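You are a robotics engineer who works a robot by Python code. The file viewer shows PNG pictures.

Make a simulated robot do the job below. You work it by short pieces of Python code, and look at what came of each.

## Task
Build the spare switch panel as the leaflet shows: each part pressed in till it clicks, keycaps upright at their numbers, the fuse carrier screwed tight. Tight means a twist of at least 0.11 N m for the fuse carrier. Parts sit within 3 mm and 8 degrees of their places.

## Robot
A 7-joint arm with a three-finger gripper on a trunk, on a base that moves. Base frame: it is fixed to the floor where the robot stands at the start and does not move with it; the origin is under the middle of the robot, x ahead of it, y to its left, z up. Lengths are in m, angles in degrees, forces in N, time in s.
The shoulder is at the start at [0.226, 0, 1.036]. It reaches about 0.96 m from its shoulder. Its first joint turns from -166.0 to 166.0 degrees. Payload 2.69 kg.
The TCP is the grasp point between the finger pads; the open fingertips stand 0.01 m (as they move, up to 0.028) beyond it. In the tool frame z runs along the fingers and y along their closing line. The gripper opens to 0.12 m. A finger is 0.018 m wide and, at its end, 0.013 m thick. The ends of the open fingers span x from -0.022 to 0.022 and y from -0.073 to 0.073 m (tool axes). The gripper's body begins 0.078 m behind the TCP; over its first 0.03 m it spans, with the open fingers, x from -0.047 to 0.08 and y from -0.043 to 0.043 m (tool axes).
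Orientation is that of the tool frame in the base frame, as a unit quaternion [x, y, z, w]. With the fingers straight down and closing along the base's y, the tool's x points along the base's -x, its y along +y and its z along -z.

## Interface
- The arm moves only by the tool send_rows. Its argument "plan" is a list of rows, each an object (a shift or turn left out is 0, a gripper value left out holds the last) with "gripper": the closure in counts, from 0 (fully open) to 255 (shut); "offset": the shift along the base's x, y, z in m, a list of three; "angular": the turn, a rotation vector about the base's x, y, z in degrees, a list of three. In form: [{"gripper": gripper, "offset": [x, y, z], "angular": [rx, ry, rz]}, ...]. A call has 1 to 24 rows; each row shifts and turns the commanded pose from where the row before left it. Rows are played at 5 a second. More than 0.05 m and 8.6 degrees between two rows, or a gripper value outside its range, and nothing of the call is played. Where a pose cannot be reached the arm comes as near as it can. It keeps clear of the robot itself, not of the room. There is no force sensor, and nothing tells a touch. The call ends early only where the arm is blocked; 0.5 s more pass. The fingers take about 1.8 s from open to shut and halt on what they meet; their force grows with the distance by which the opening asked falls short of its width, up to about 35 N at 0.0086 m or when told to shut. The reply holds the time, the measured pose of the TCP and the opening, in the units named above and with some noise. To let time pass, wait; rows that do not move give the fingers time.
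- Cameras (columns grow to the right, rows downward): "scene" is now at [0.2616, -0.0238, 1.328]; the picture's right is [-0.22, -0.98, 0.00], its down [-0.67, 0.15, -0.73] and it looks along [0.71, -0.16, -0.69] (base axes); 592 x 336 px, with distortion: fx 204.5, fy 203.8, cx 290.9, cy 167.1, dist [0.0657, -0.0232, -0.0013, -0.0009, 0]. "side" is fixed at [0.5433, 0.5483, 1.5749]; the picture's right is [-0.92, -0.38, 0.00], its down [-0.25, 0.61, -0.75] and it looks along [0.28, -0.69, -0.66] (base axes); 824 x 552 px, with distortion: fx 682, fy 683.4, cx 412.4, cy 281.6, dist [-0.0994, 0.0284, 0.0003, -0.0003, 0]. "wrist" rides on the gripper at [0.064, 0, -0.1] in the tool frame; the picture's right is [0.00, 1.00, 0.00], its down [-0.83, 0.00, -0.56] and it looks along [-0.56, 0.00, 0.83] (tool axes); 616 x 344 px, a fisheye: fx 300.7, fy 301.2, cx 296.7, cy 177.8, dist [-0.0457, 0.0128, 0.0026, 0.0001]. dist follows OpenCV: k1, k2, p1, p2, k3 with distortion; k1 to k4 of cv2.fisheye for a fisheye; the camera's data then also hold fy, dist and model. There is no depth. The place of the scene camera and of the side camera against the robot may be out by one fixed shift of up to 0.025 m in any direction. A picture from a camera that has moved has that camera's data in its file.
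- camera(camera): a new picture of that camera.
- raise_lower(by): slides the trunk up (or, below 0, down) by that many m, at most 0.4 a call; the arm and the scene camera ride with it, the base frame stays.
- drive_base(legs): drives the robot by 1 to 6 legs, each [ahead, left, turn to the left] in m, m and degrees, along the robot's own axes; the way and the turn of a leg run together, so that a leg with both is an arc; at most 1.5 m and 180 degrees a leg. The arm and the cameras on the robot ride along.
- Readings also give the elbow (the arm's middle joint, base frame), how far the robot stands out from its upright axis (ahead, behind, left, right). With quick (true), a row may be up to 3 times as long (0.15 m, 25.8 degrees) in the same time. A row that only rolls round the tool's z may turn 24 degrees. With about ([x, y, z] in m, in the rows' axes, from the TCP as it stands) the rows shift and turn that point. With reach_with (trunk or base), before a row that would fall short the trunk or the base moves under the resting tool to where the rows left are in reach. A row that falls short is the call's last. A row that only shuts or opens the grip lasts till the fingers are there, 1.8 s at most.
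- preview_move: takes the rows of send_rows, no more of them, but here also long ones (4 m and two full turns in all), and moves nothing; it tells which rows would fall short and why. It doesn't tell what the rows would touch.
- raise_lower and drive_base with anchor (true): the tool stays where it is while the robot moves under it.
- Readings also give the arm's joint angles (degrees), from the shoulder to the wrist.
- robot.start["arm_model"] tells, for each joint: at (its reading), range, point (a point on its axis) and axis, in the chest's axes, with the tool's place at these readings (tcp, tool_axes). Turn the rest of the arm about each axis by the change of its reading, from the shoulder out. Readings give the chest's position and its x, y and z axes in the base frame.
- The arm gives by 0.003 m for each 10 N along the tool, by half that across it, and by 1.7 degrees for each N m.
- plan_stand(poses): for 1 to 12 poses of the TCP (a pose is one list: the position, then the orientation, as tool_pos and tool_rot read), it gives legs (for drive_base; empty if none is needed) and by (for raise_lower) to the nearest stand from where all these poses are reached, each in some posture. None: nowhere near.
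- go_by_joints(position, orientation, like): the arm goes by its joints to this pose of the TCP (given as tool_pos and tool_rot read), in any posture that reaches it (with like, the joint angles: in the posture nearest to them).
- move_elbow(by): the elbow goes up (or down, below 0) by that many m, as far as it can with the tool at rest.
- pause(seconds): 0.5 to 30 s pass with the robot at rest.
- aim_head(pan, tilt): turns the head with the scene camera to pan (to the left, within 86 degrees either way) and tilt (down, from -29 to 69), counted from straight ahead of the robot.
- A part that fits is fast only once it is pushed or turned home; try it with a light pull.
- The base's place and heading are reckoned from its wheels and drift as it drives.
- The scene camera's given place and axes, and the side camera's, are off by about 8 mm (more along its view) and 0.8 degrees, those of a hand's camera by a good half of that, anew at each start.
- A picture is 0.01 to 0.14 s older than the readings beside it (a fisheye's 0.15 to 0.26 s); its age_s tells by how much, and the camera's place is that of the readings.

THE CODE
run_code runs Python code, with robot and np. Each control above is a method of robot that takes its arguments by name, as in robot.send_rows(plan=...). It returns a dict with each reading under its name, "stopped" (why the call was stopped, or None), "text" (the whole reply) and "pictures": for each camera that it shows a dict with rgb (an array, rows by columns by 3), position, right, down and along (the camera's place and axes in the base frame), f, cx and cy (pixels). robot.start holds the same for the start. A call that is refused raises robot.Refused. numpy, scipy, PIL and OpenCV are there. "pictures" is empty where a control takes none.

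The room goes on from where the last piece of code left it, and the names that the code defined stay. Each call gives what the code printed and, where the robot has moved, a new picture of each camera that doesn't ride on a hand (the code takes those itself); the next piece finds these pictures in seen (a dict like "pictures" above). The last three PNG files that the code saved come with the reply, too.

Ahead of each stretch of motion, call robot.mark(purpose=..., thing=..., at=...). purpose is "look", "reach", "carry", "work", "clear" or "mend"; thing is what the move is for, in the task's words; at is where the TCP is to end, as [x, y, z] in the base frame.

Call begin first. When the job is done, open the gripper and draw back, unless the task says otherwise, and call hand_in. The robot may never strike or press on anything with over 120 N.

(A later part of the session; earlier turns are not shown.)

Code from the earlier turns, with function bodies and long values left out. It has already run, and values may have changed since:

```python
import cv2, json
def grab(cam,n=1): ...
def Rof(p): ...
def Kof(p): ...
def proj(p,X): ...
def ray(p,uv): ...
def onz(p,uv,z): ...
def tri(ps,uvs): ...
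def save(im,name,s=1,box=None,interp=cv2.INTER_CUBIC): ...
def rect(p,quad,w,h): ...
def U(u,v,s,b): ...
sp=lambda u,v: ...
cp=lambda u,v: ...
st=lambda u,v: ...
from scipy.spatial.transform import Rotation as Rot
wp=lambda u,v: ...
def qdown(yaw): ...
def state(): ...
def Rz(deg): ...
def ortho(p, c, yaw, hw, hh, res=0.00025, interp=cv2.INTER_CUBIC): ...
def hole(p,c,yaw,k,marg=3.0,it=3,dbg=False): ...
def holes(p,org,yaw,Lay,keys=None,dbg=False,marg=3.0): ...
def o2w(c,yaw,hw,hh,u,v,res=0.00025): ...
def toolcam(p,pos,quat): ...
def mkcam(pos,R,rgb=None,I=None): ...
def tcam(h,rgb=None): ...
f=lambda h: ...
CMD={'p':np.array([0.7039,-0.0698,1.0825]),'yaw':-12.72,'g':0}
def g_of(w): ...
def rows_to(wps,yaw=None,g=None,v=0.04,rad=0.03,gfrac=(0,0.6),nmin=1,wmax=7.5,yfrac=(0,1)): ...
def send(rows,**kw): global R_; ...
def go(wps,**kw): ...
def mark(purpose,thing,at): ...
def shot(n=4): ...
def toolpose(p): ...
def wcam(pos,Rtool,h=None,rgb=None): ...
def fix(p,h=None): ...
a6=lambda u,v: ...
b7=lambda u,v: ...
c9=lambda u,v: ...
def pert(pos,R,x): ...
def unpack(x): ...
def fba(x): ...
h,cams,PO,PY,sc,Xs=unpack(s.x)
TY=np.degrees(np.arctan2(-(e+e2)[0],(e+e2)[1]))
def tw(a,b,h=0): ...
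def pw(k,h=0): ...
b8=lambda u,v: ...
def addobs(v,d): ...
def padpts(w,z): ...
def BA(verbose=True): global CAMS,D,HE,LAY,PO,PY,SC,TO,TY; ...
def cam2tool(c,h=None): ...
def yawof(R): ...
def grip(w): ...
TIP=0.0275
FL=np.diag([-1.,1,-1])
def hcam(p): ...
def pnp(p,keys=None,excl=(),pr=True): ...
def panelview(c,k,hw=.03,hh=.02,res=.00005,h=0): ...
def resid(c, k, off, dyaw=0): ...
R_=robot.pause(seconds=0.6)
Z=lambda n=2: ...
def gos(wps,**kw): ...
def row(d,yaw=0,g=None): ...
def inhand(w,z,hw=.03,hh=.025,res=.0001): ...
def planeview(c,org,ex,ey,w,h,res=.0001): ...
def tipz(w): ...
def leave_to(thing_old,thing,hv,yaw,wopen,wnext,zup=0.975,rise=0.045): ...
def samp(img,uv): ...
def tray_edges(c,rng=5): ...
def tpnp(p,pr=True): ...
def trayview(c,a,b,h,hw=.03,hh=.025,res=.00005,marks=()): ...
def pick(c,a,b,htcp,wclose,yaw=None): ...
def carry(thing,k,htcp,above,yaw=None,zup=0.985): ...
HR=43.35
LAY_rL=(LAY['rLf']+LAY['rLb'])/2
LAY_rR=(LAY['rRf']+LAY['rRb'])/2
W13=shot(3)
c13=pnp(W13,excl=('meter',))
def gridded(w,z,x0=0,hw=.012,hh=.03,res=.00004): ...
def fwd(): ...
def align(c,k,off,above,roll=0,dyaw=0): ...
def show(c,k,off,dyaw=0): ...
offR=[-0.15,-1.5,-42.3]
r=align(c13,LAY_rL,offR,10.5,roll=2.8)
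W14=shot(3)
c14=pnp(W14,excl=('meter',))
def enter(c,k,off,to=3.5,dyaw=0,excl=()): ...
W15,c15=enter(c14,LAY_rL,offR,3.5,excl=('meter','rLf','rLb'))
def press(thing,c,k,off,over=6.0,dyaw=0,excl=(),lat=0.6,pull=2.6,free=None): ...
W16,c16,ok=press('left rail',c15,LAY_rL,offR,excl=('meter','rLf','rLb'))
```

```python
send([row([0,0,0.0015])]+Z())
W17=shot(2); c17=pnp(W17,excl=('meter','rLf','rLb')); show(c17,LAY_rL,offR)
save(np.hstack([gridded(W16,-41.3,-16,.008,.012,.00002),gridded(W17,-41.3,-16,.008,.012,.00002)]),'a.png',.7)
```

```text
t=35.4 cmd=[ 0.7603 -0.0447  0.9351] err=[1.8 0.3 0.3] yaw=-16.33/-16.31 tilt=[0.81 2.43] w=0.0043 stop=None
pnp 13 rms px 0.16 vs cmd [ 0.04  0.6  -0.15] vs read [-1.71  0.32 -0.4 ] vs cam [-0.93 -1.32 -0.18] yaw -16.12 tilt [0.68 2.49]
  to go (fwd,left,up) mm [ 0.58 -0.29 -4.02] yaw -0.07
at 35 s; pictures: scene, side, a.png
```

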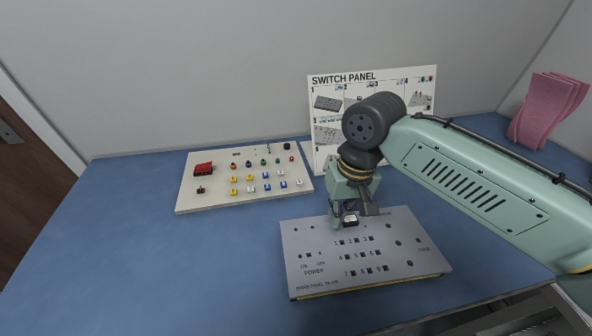

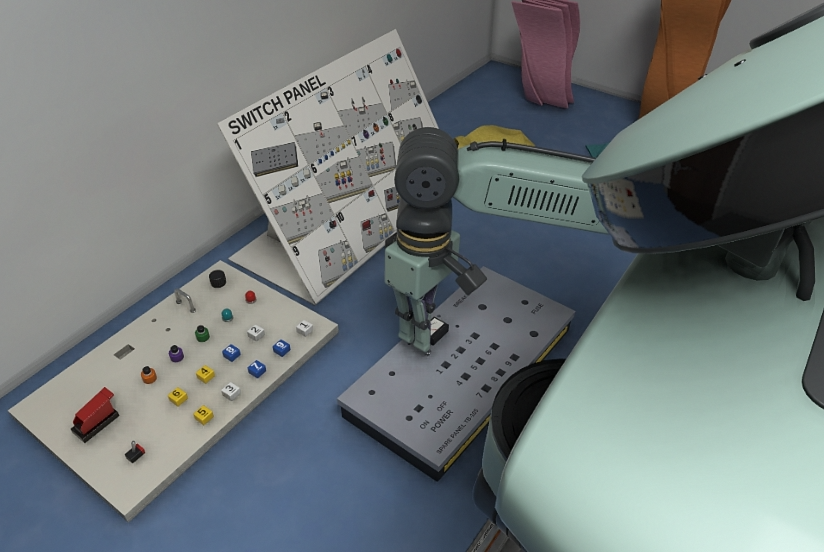

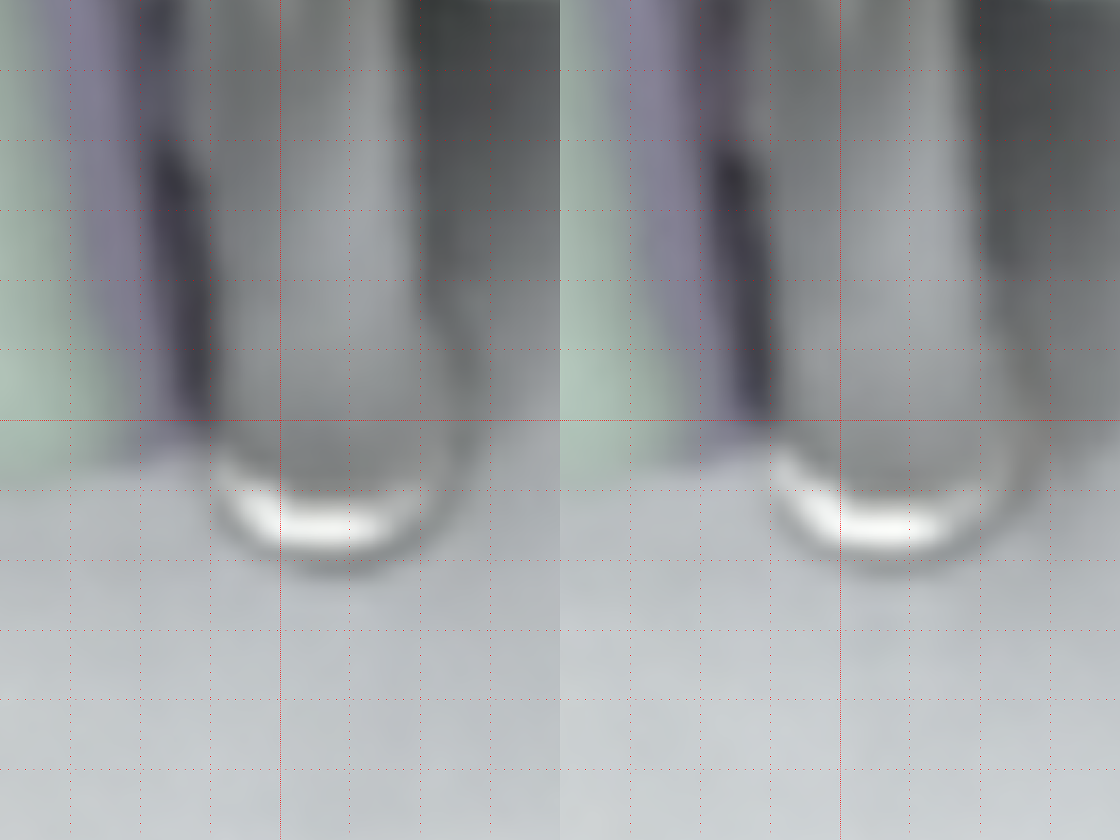

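```python
EX=('meter','rLf','rLb')
mark('work','left rail',pw(LAY_rL,42.3))
d,dy=resid(c17,LAY_rL,offR)
send([row([0,0,.004]),row([d[0]*.7,d[1]*.7,.003]),row([0,0,0]),row([0,0,-.003]),row([0,0,-.003]),row([0,0,-.002])]+Z())
W18=shot(2); c18=pnp(W18,excl=EX); show(c18,LAY_rL,offR)
def press(thing,c,k,off,over=9.0,dyaw=0,excl=(),lat=0.6,pull=1.9,tol=1.3):
    global WP
    d,dy=resid(c,k,off,dyaw)
    mark('work',thing,c['tp']+d); dz=(c['tp'][2]+d[2]-over/1e3)-CMD['p'][2]
    send([row([d[0]*lat,d[1]*lat,dz*.2]),row([0,0,dz*.3]),row([0,0,dz*.3]),row([0,0,dz*.2])]+Z())
    w=WP=shot(2); c=pnp(w,excl=excl); d0=show(c,k,off,dyaw); z0=c['tp'][2]
    if abs(d0[2])>tol: print('NOT HOME?'); return w,c,False
    up=z0-CMD['p'][2]+pull/1e3
    send([row([0,0,up*.6]),row([0,0,up*.4])]+Z())
    w=shot(2); c=pnp(w,excl=excl); d1=show(c,k,off,dyaw); print('  moved in pull',np.round(d0-d1,2))
    return w,c,np.linalg.norm(d0-d1)<0.2
W19,c19,ok=press('left rail',c18,LAY_rL,offR,excl=EX); print(ok)
save(np.hstack([gridded(w,-41.3,-16,.008,.012,.00002) for w in(W18,WP,W19)]),'a.png',.7)
```

```text
t=37.1 cmd=[ 0.7607 -0.045   0.9341] err=[0.7 2.  0.2] yaw=-16.32/-16.31 tilt=[0.71 2.56] w=0.0043 stop=None
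pnp 13 rms px 0.16 vs cmd [-0.26  0.81  0.28] vs read [-0.98 -1.18  0.13] vs cam [-1.76 -0.49 -1.22] yaw -16.11 tilt [0.66 2.56]
  to go (fwd,left,up) mm [ 0.56 -0.25 -3.45] yaw -0.09
t=38.4 cmd=[ 0.761  -0.0452  0.922 ] err=[ 1.4  0.2 10.4] yaw=-16.22/-16.31 tilt=[1.07 2.62] w=0.0043 stop=None
pnp 13 rms px 0.17 vs cmd [-0.46  0.84  9.08] vs read [-1.9   0.6  -1.34] vs cam [-0.98 -1.   -0.28] yaw -16.13 tilt [0.96 2.64]
  to go (fwd,left,up) mm [ 0.22 -0.19 -0.08] yaw -0.06
t=39.3 cmd=[ 0.761  -0.0452  0.933 ] err=[ 1.5  0.3 -0.6] yaw=-16.33/-16.31 tilt=[0.94 2.53] w=0.0043 stop=None
pnp 13 rms px 0.16 vs cmd [-0.37  0.88 -1.89] vs read [-1.91  0.55 -1.33] vs cam [-0.9  -1.03 -0.37] yaw -16.13 tilt [0.84 2.57]
  to go (fwd,left,up) mm [ 0.22 -0.17 -0.09] yaw -0.06
  moved in pull [-0.   -0.01  0.01]
True
at 39 s; pictures: scene, side, a.png
```

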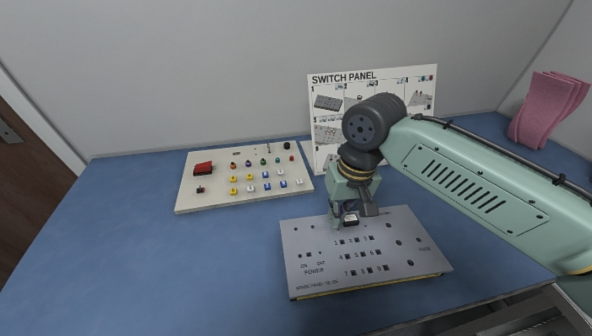

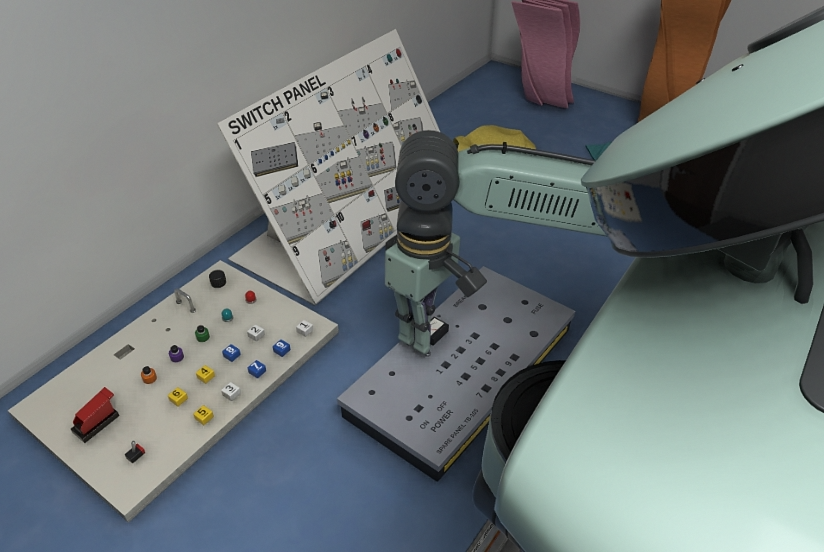

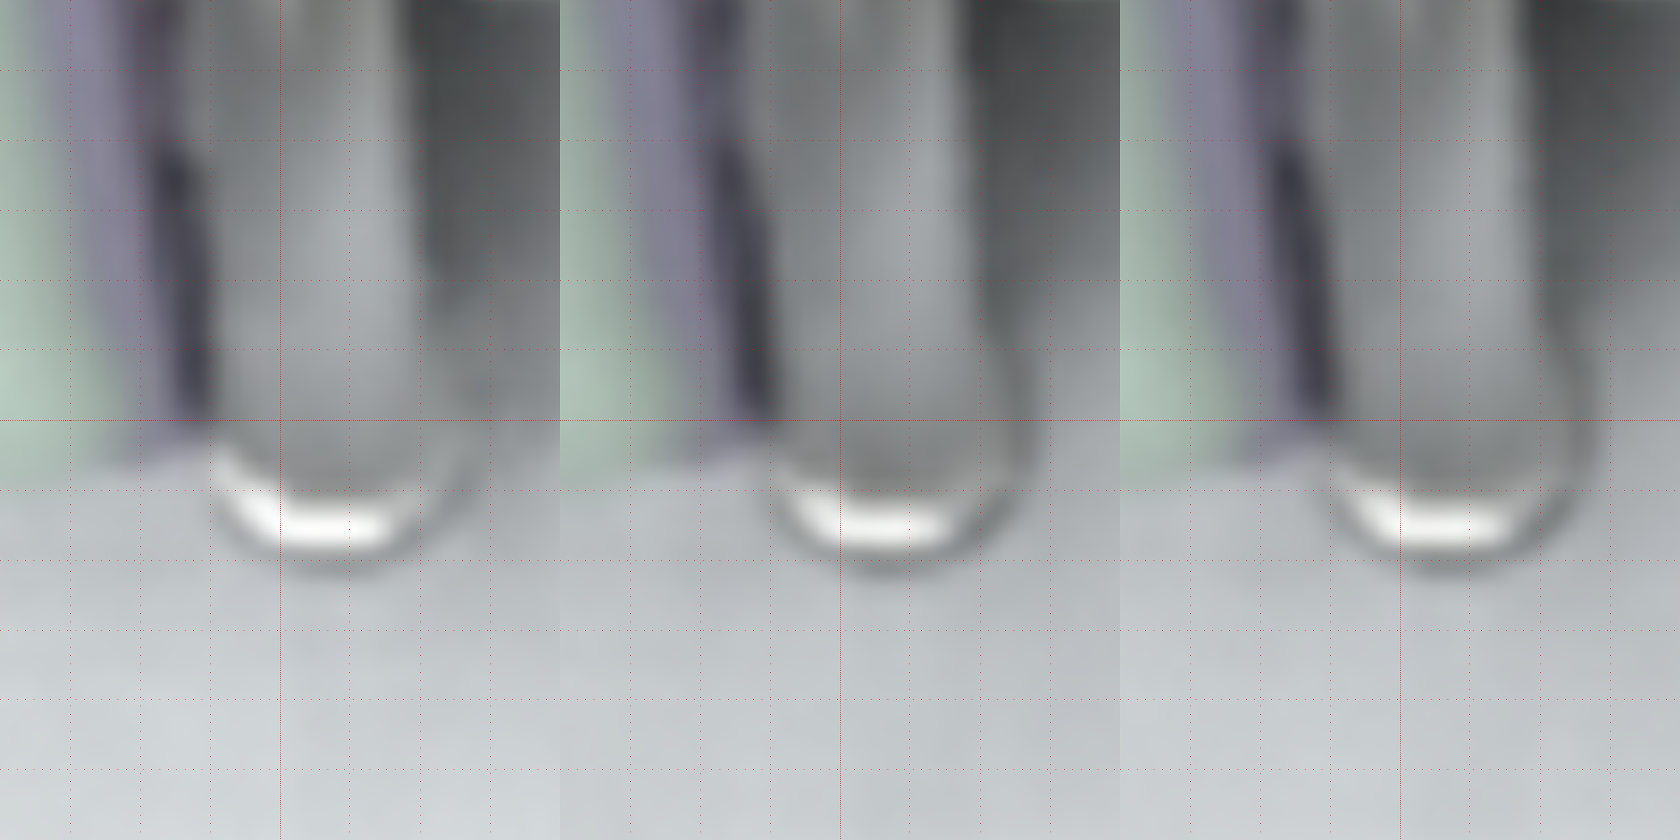

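```python
def add_roll(rows,roll,i0,i1):
    y=CMD['yaw']
    for i,r in enumerate(rows):
        r.setdefault('angular',[0,0,0]); ym=y+r['angular'][2]/2; y+=r['angular'][2]
        if i0<=i<i1:
            a=Rz(ym)@[roll/(i1-i0),0,0]; r['angular'][0]+=round(float(a[0]),5); r['angular'][1]+=round(float(a[1]),5)
    CMD['roll']+=roll; return rows
def leave_to(thing_old,thing,hv,yaw,wopen,wnext,zup=0.975,rise=0.045,via=()):
    mark('clear',thing_old,CMD['p']+[0,0,rise])
    send([row([0,0,-0.0006],g=g_of(wopen)),row([0,0,0]),row([0,0,0.003]),row([0,0,0.008])])
    mark('reach',thing,hv)
    p=CMD['p'].copy(); z=max(zup,p[2]+rise-0.01)
    rows=rows_to([[p[0],p[1],z],*via,[hv[0],hv[1],max(z-0.01,hv[2]+0.03)],hv],yaw=yaw,g=g_of(wnext),gfrac=(0.2,1),v=0.045,rad=0.025,yfrac=(0.15,0.85))
    if abs(CMD['roll'])>1e-6: add_roll(rows,-CMD['roll'],3,8)
    rows+=Z()
    if len(rows)>24: send(rows[:-3]); rows=rows[-3:]
    return send(rows)
OFFT=np.array([.0014,.0014,.0005]); OFFP=np.array([.0002,.0003,0.]); YT=TY-0.25
hv=tw(211.6,106.0,30+5)+[0,0,TIP]-OFFT
leave_to('left rail','right rail',hv,YT,0.011,0.020,zup=0.98)
print(R_['elbow'],R_['joint angles'])
W20=shot(3); c20=tpnp(W20)
save(trayview(c20,211.6,106,1.3,.015,.028,marks=[(s*16.15,0,4) for s in(-1,1)]),'a.png'); save(W20,'b.png',2)
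```

```text
t=40.8 cmd=[ 0.761  -0.0452  0.9434] err=[2.2 1.3 0.7] yaw=-16.33/-16.31 tilt=[0.92 2.41] w=0.0107 stop=None
t=44.0 cmd=[ 1.1242 -0.0133  0.9258] err=[2.5 3.4 1.6] yaw=-13.44/-13.65 tilt=[0. 0.] w=0.0201 stop=None
[0.7705, -0.0655, 1.1188] [41.2, 103.5, -89.8, 67.4, 102.3, -95.4, 27.5]
tray 93 rms px 0.12 vs cmd [3.7  2.93 0.63] yaw -13.17 tilt [-0.17  0.14]
at 44 s; pictures: scene, side, a.png, b.png
```

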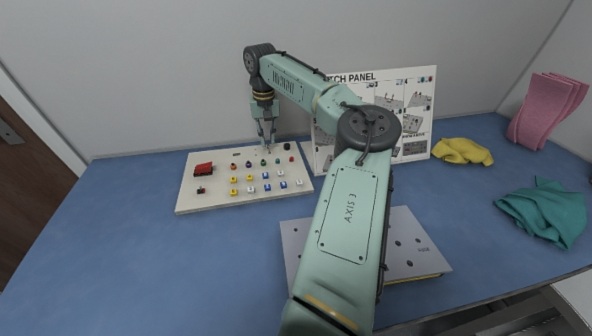

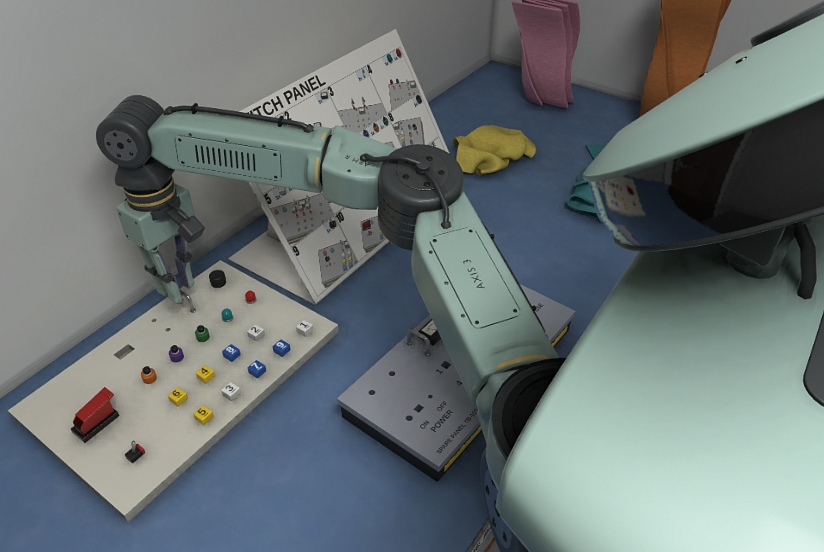

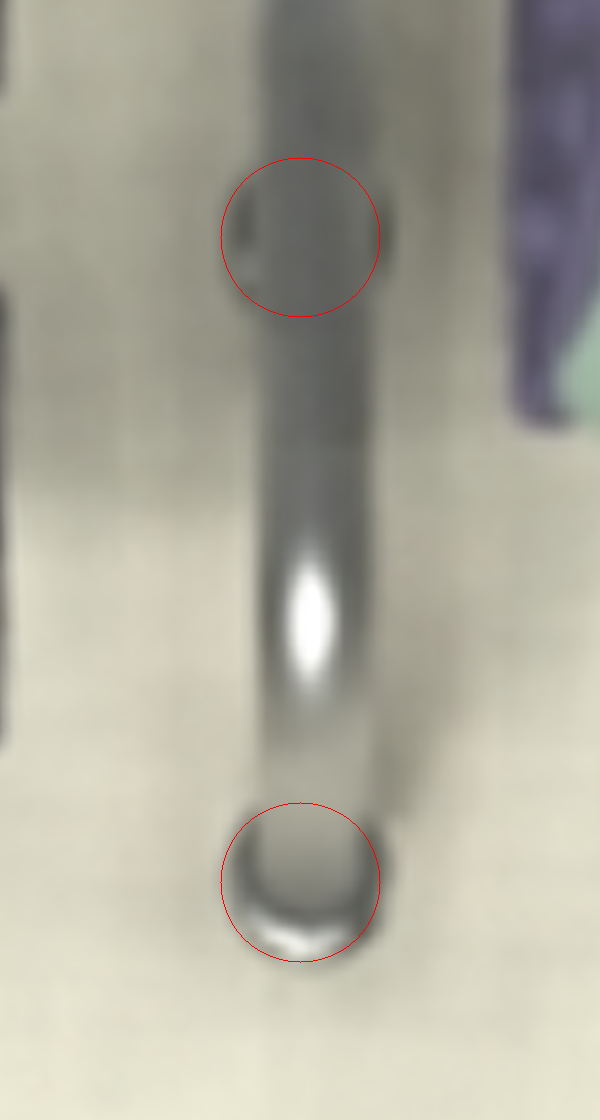

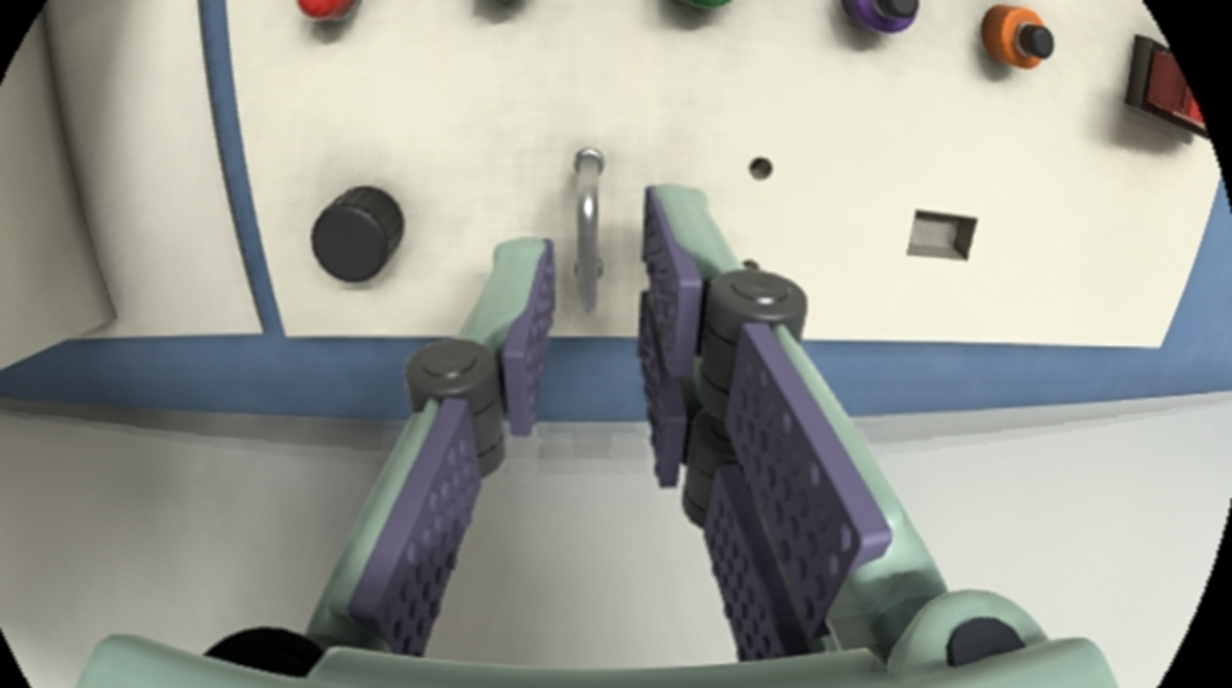

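```python
def carry(thing,k,htcp,above,yaw=None,zup=0.985,roll=0,off=(0,0),via=()):
    yaw=PY if yaw is None else yaw
    mark('carry',thing,pw(k,htcp)); p0=CMD['p'].copy()
    pt=Rz(yaw)@Rot.from_euler('x',roll,degrees=True).as_matrix()@np.array([off[0],off[1],-htcp])/1e3
    hv=pw(k,above)-pt-OFFP
    CMD['p']=p0+[0,0,.012]
    rows=rows_to([[p0[0],p0[1],zup-0.01],*via,[hv[0],hv[1],max(zup,hv[2]+0.03)],hv+[0,0,0.003]],yaw=yaw,v=0.046,rad=0.022,yfrac=(0.15,0.85)); CMD['p']=p0
    if roll: add_roll(rows,roll,4,9)
    rows=[row([0,0,.004]),row([0,0,.008])]+rows+[row([0,0,-.003])]+Z()
    if len(rows)>24: send(rows[:-3]); rows=rows[-3:]
    return send(rows)
pick(c20,211.8,105.6,HR,0.0); W21=shot(2); c21=tpnp(W21)
g=(tw(211.8,105.6,0)-c21['tp'])@c21['tR']@FL*1e3; print(g)
OFFP=np.array([.0010,.0010,0])
carry('right rail',LAY_rR,-g[2],12.5,roll=2.8,off=(0,-1.5),zup=0.995)
EX=('meter','rLf','rLb','rRf','rRb')
W22=shot(3); c22=pnp(W22,excl=EX); print(list(c22['hs']))
save(np.hstack([gridded(w,g[2]+1,-16,.008,.012,.00002) for w in(W21,W22)]),'a.png'); save(W22,'b.png',2)
```

```text
pick corr [ -1.68  -2.42 -19.28] -0.23
t=44.9 cmd=[ 1.122  -0.0153  0.9065] err=[2.4 1.6 0.2] yaw=-14.01/-13.88 tilt=[0. 0.] w=0.0201 stop=None
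t=45.9 cmd=[ 1.122  -0.0153  0.9065] err=[1.7 4.1 1. ] yaw=-13.78/-13.88 tilt=[-0.09  0.24] w=0.005 stop=None
tray 85 rms px 0.10 vs cmd [2.41 3.35 0.63] yaw -13.49 tilt [-0.06  0.17]
[  1.4286  -0.2226 -43.3534]
t=50.1 cmd=[ 0.7405 -0.1111  0.9445] err=[ 0.6 -0.1 -0.2] yaw=-16.57/-16.19 tilt=[0.82 2.43] w=0.005 stop=None
pnp 10 rms px 0.16 vs cmd [-1.46  0.3  -0.37] vs read [-2.04  0.39 -0.14] vs cam [-0.57 -1.58 -0.87] yaw -16.29 tilt [0.75 2.51]
['k1', 'k2', 'k3', 'red', 'teal', 'gL', 'tog', 'gR', 'green', 'fuse']
at 50 s; pictures: scene, side, a.png, b.png
```

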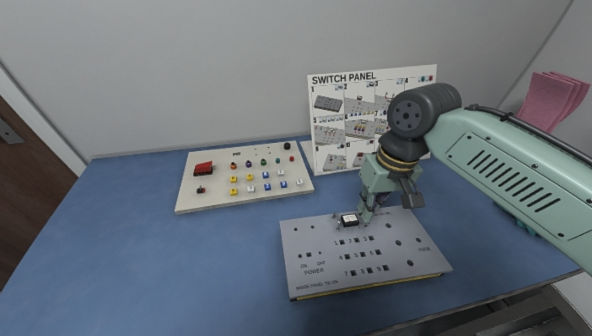

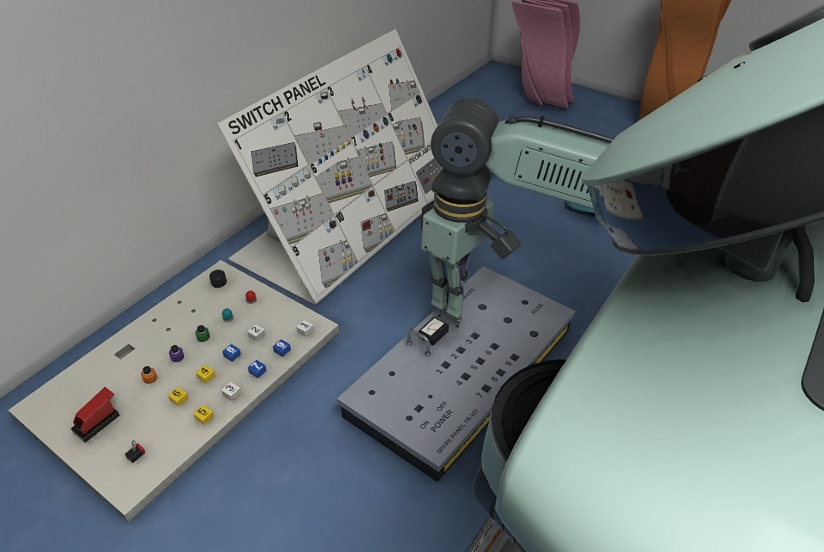

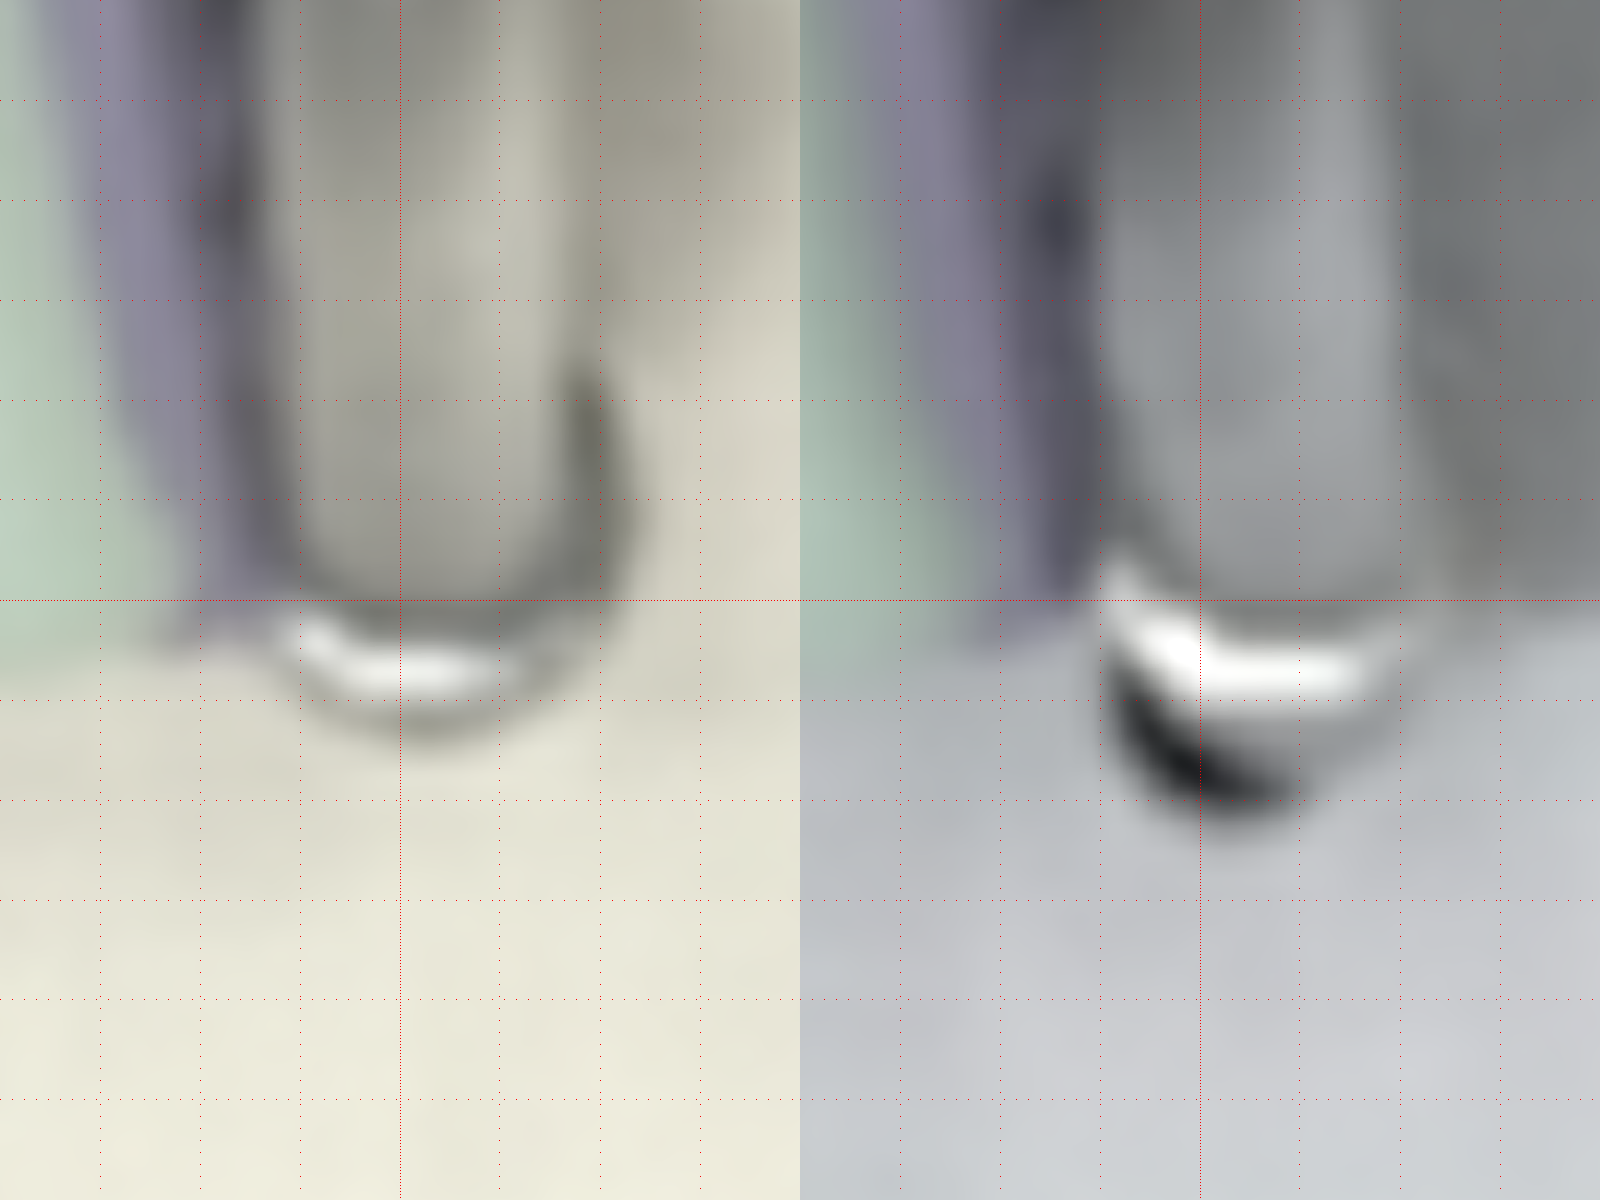

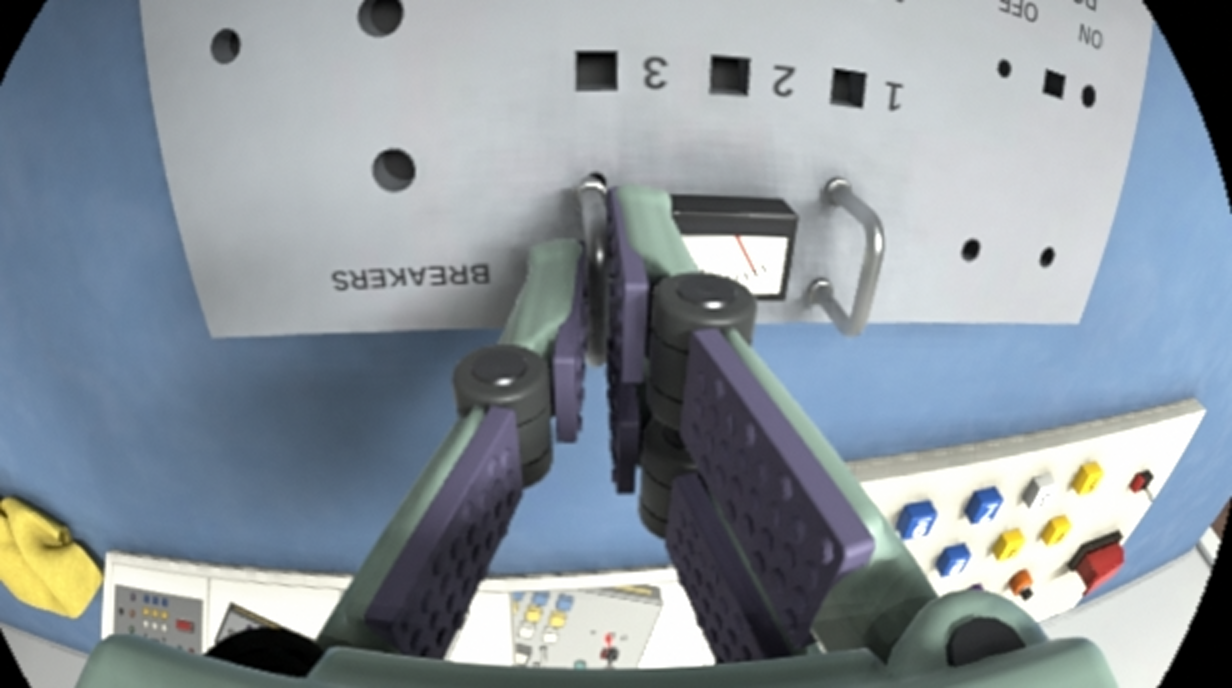

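```python
offR2=[1.75,-1.55,-43.35]; show(c22,LAY_rR,offR2)
W23,c23=enter(c22,LAY_rR,offR2,3.5,excl=EX)
d=resid(c23,LAY_rR,offR2)[0]*1e3
if d[2]>-5.2:
    W24,c24,ok=press('right rail',c23,LAY_rR,offR2,excl=EX,pull=1.7); print(ok)
    save(np.hstack([gridded(w,-42.35,-16,.008,.012,.00002) for w in(W23,WP,W24)]),'a.png',.7)
```

```text
to go (fwd,left,up) mm [  0.41   1.55 -12.14] yaw 0.09
t=51.4 cmd=[ 0.7413 -0.1097  0.9359] err=[0.3 1.6 0.4] yaw=-16.57/-16.10 tilt=[0.82 2.43] w=0.005 stop=None
pnp 10 rms px 0.19 vs cmd [-0.98  0.82 -0.59] vs read [-1.23 -0.81 -1.  ] vs cam [-1.58 -1.03 -1.2 ] yaw -16.31 tilt [0.78 2.52]
  to go (fwd,left,up) mm [-0.34 -0.65 -3.28] yaw 0.12
t=52.7 cmd=[ 0.741 -0.11   0.923] err=[ 1.   1.7 11. ] yaw=-16.46/-16.10 tilt=[0.93 2.41] w=0.005 stop=None
pnp 10 rms px 0.17 vs cmd [-1.11  0.91  9.16] vs read [-2.07 -0.84 -1.81] vs cam [-2.08 -1.02 -0.82] yaw -16.27 tilt [0.9  2.53]
  to go (fwd,left,up) mm [-0.07 -0.35 -0.17] yaw 0.08
t=53.6 cmd=[ 0.741  -0.11    0.9339] err=[1.  1.7 0.2] yaw=-16.46/-16.10 tilt=[0.85 2.66] w=0.005 stop=None
pnp 10 rms px 0.16 vs cmd [-1.03  0.89 -1.69] vs read [-1.99 -0.86 -1.91] vs cam [-2.02 -1.06 -0.88] yaw -16.27 tilt [0.79 2.58]
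  to go (fwd,left,up) mm [-0.06 -0.36 -0.17] yaw 0.08
  moved in pull [-0.    0.02  0.  ]
True
at 54 s; pictures: scene, side, a.png
```

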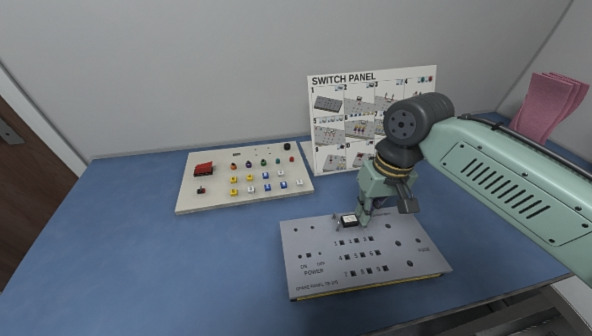

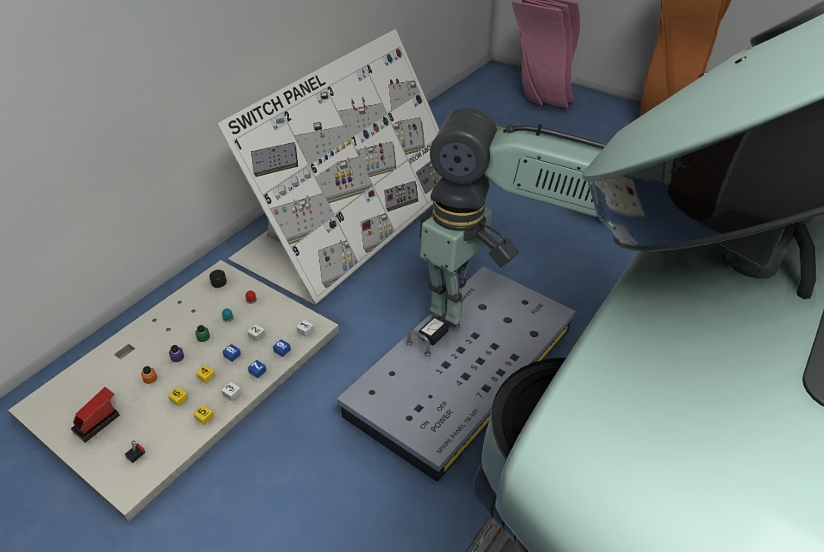

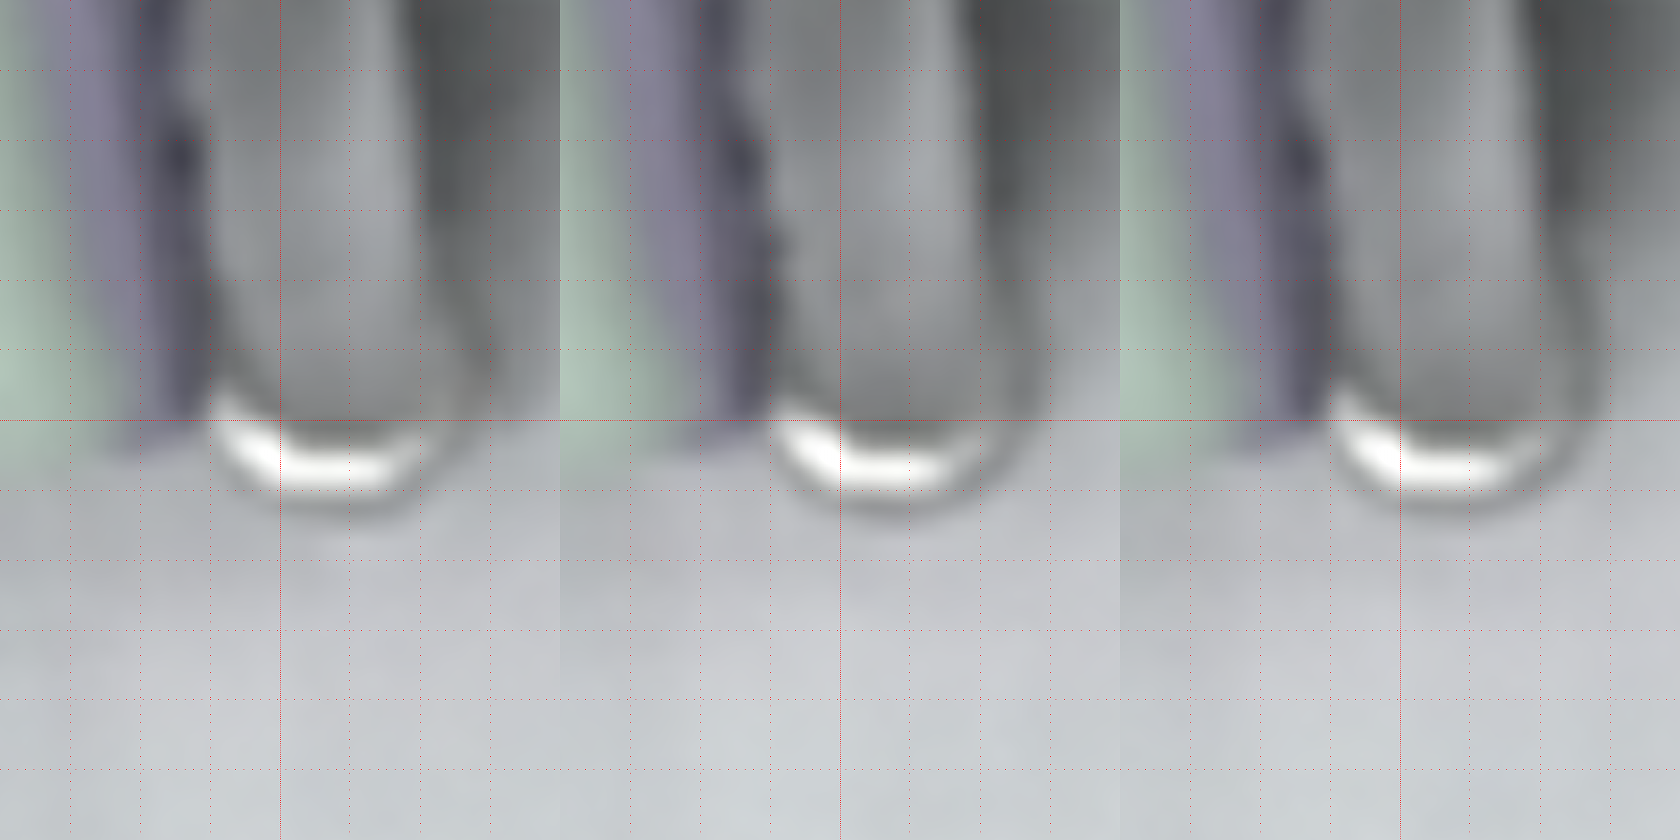

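```python
OFFT=np.array([.002,.002,.0005]); OFFP=np.array([-.0002,.0005,0])
hv=tw(141,86.2,15+7)+[0,0,TIP]-OFFT
leave_to('right rail','teal lamp',hv,YT,0.011,0.030,zup=0.98)
print(R_['elbow'],R_['joint angles'])
W25=shot(3); c25=tpnp(W25)
save(np.hstack([trayview(c25,141,b,1.0,.015,.02,marks=[(0,0,8),(0,0,7)]) for b in(86.2,38.3)]),'a.png'); save(W25,'b.png',2)
save(grab('scene',3),'c.png',7,(220,30,400,200))
```

```text
t=55.1 cmd=[ 0.741  -0.11    0.9443] err=[-0.4  2.4  1.9] yaw=-15.88/-16.10 tilt=[0.93 2.53] w=0.0111 stop=None
t=58.0 cmd=[ 1.0503 -0.0168  0.9128] err=[ 1.5 -0.7  0.5] yaw=-13.67/-13.65 tilt=[-0.14 -0.21] w=0.0302 stop=None
[0.7028, -0.107, 1.1413] [54.7, 106.6, -91.0, 87.5, 106.5, -89.9, 33.5]
tray 100 rms px 0.09 vs cmd [2.49 1.35 0.62] yaw -13.28 tilt [-0.45 -0.08]
at 58 s; pictures: scene, side, a.png, b.png, c.png
```

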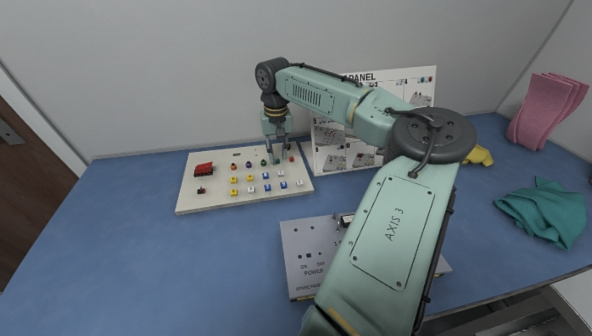

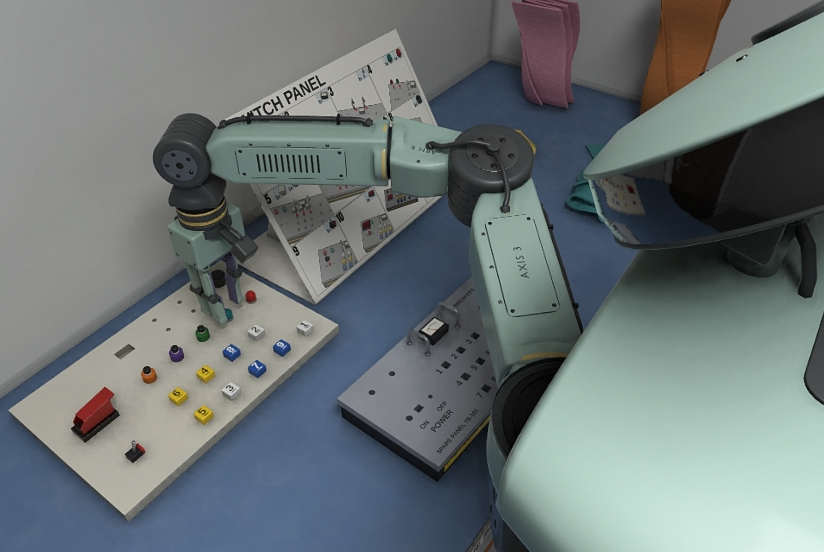

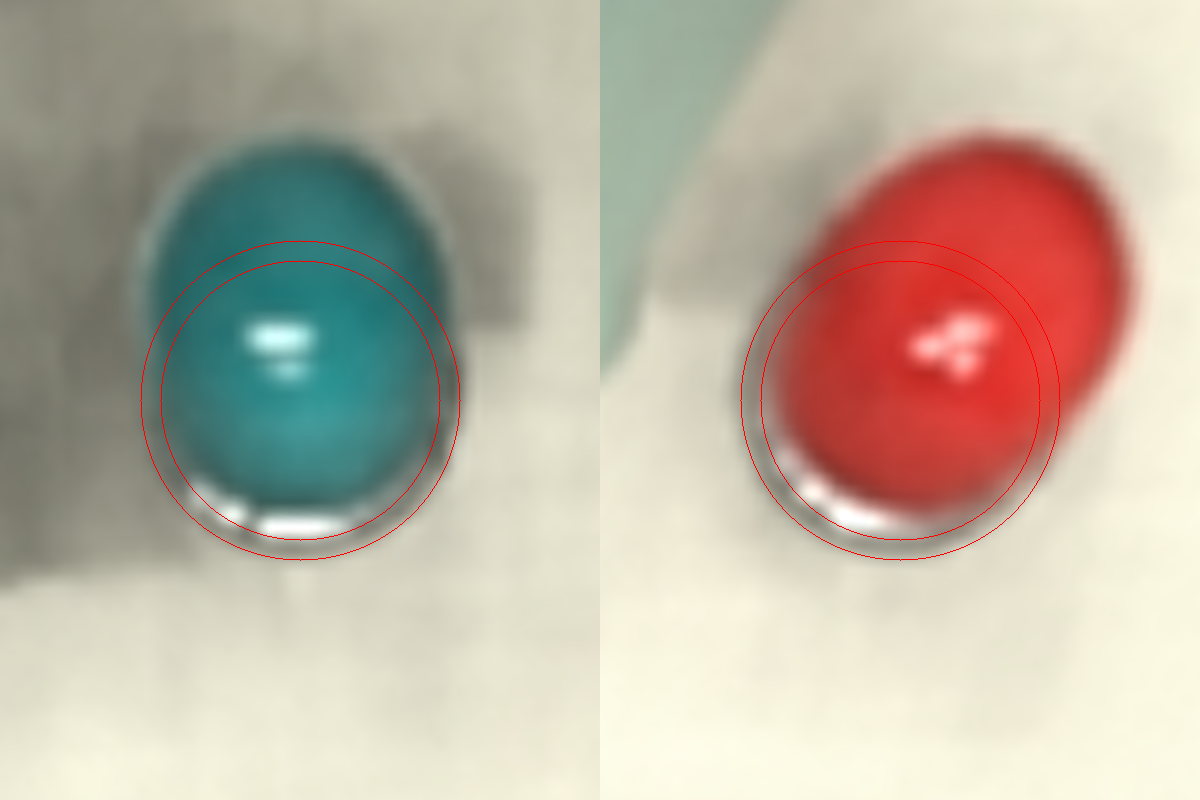

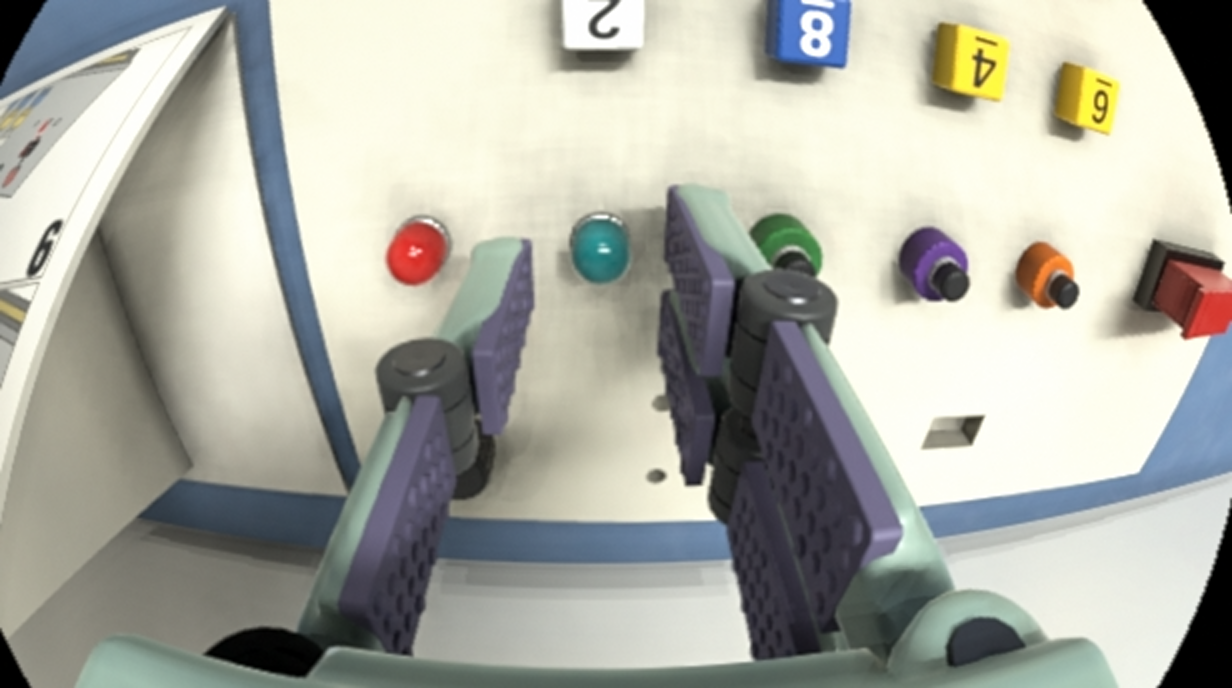

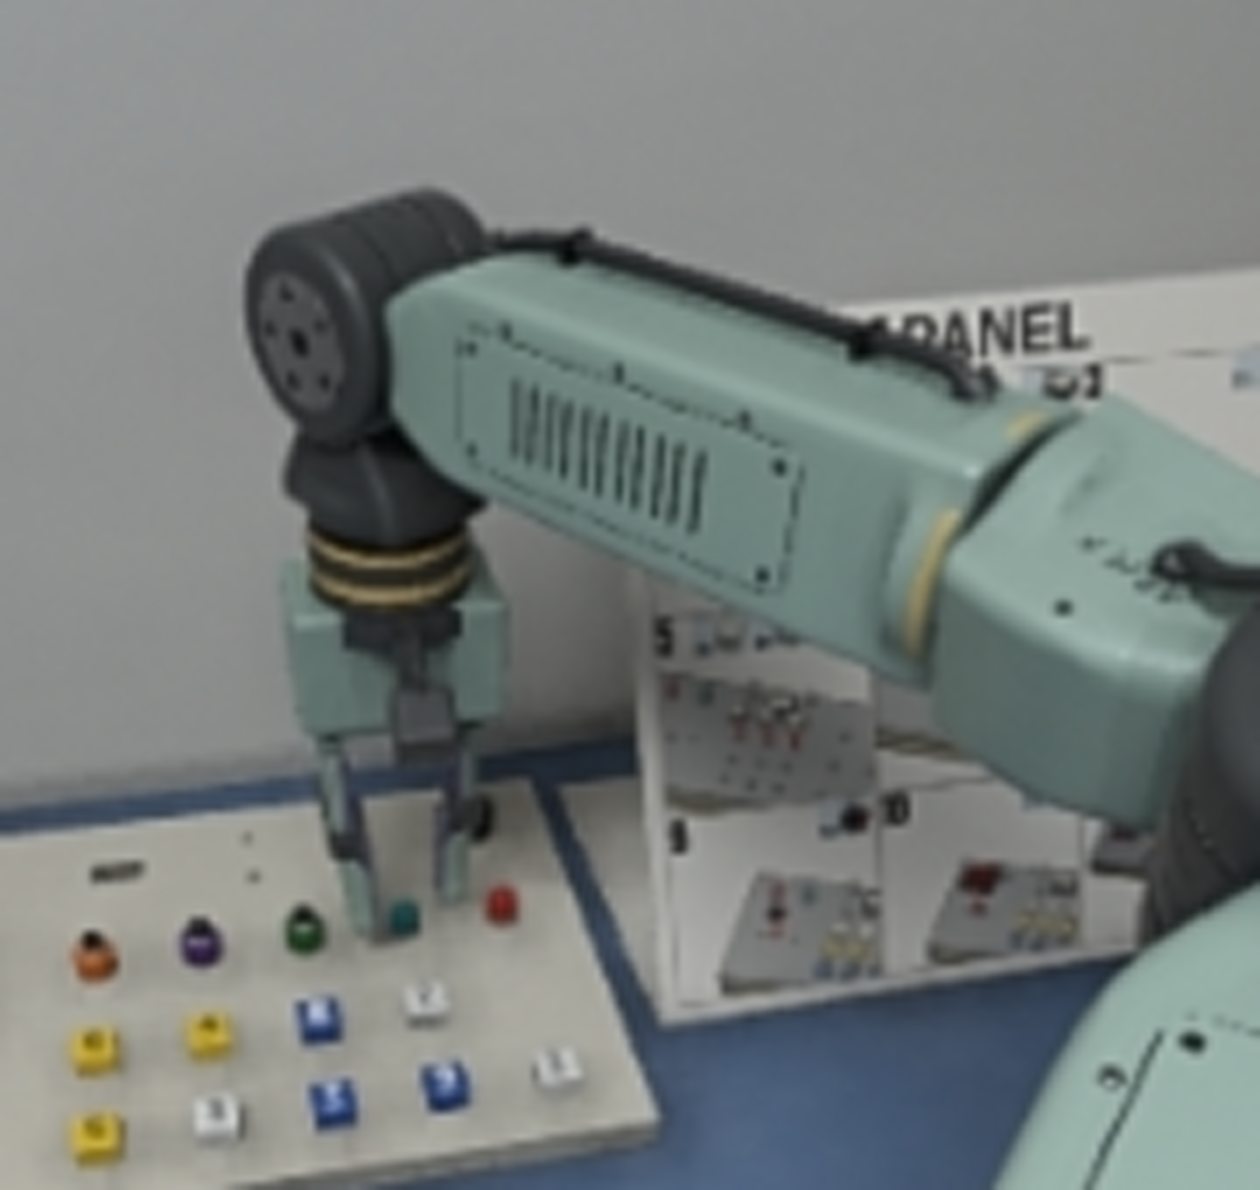

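```python
HL=31.8
pick(c25,141,86.2-0.5,HL,0.002); W26=shot(2); c26=tpnp(W26)
g=(tw(141,86.2,0)-c26['tp'])@c26['tR']@FL*1e3; print(g)
carry('teal lamp','teal',-g[2],12.5,off=(0,0.5),zup=0.985)
W27=shot(3); c27=pnp(W27,excl=EX+('teal',)); print(list(c27['hs']))
def circ(o,hw,hh,res,x,y,r): cv2.circle(o,(int((hw-y/1e3)/res),int((hh-x/1e3)/res)),int(r/1e3/res),(0,255,0),1); return o
save(np.hstack([circ(gridded(w,g[2]+1,0,.012,.016,.00003),.012,.016,.00003,0,0.5,8) for w in(W26,W27)]),'a.png'); save(W27,'b.png',2)
```

```text
pick corr [ -0.63   0.02 -17.82] -0.12
t=59.0 cmd=[ 1.0497 -0.0167  0.895 ] err=[2.  0.5 0.7] yaw=-13.67/-13.77 tilt=[-0.01 -0.11] w=0.0302 stop=None
t=60.0 cmd=[ 1.0497 -0.0167  0.895 ] err=[1.8 0.4 0.9] yaw=-13.67/-13.77 tilt=[-0.01 -0.11] w=0.0139 stop=None
tray 97 rms px 0.09 vs cmd [2.58 1.61 0.29] yaw -13.27 tilt [-0.22 -0.08]
[  0.0787   0.2953 -31.4753]
t=63.5 cmd=[0.7766 0.0089 0.9326] err=[1.8 0.6 0.7] yaw=-15.98/-16.19 tilt=[0. 0.] w=0.0139 stop=None
pnp 7 rms px 0.12 vs cmd [-1.19  0.4   0.04] vs read [-3.03 -0.16 -0.63] vs cam [-2.5  -1.07 -0.27] yaw -15.80 tilt [-0.03  0.02]
['k1', 'k2', 'k3', 'red', 'gL', 'green', 'orange']
at 64 s; pictures: scene, side, a.png, b.png
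```

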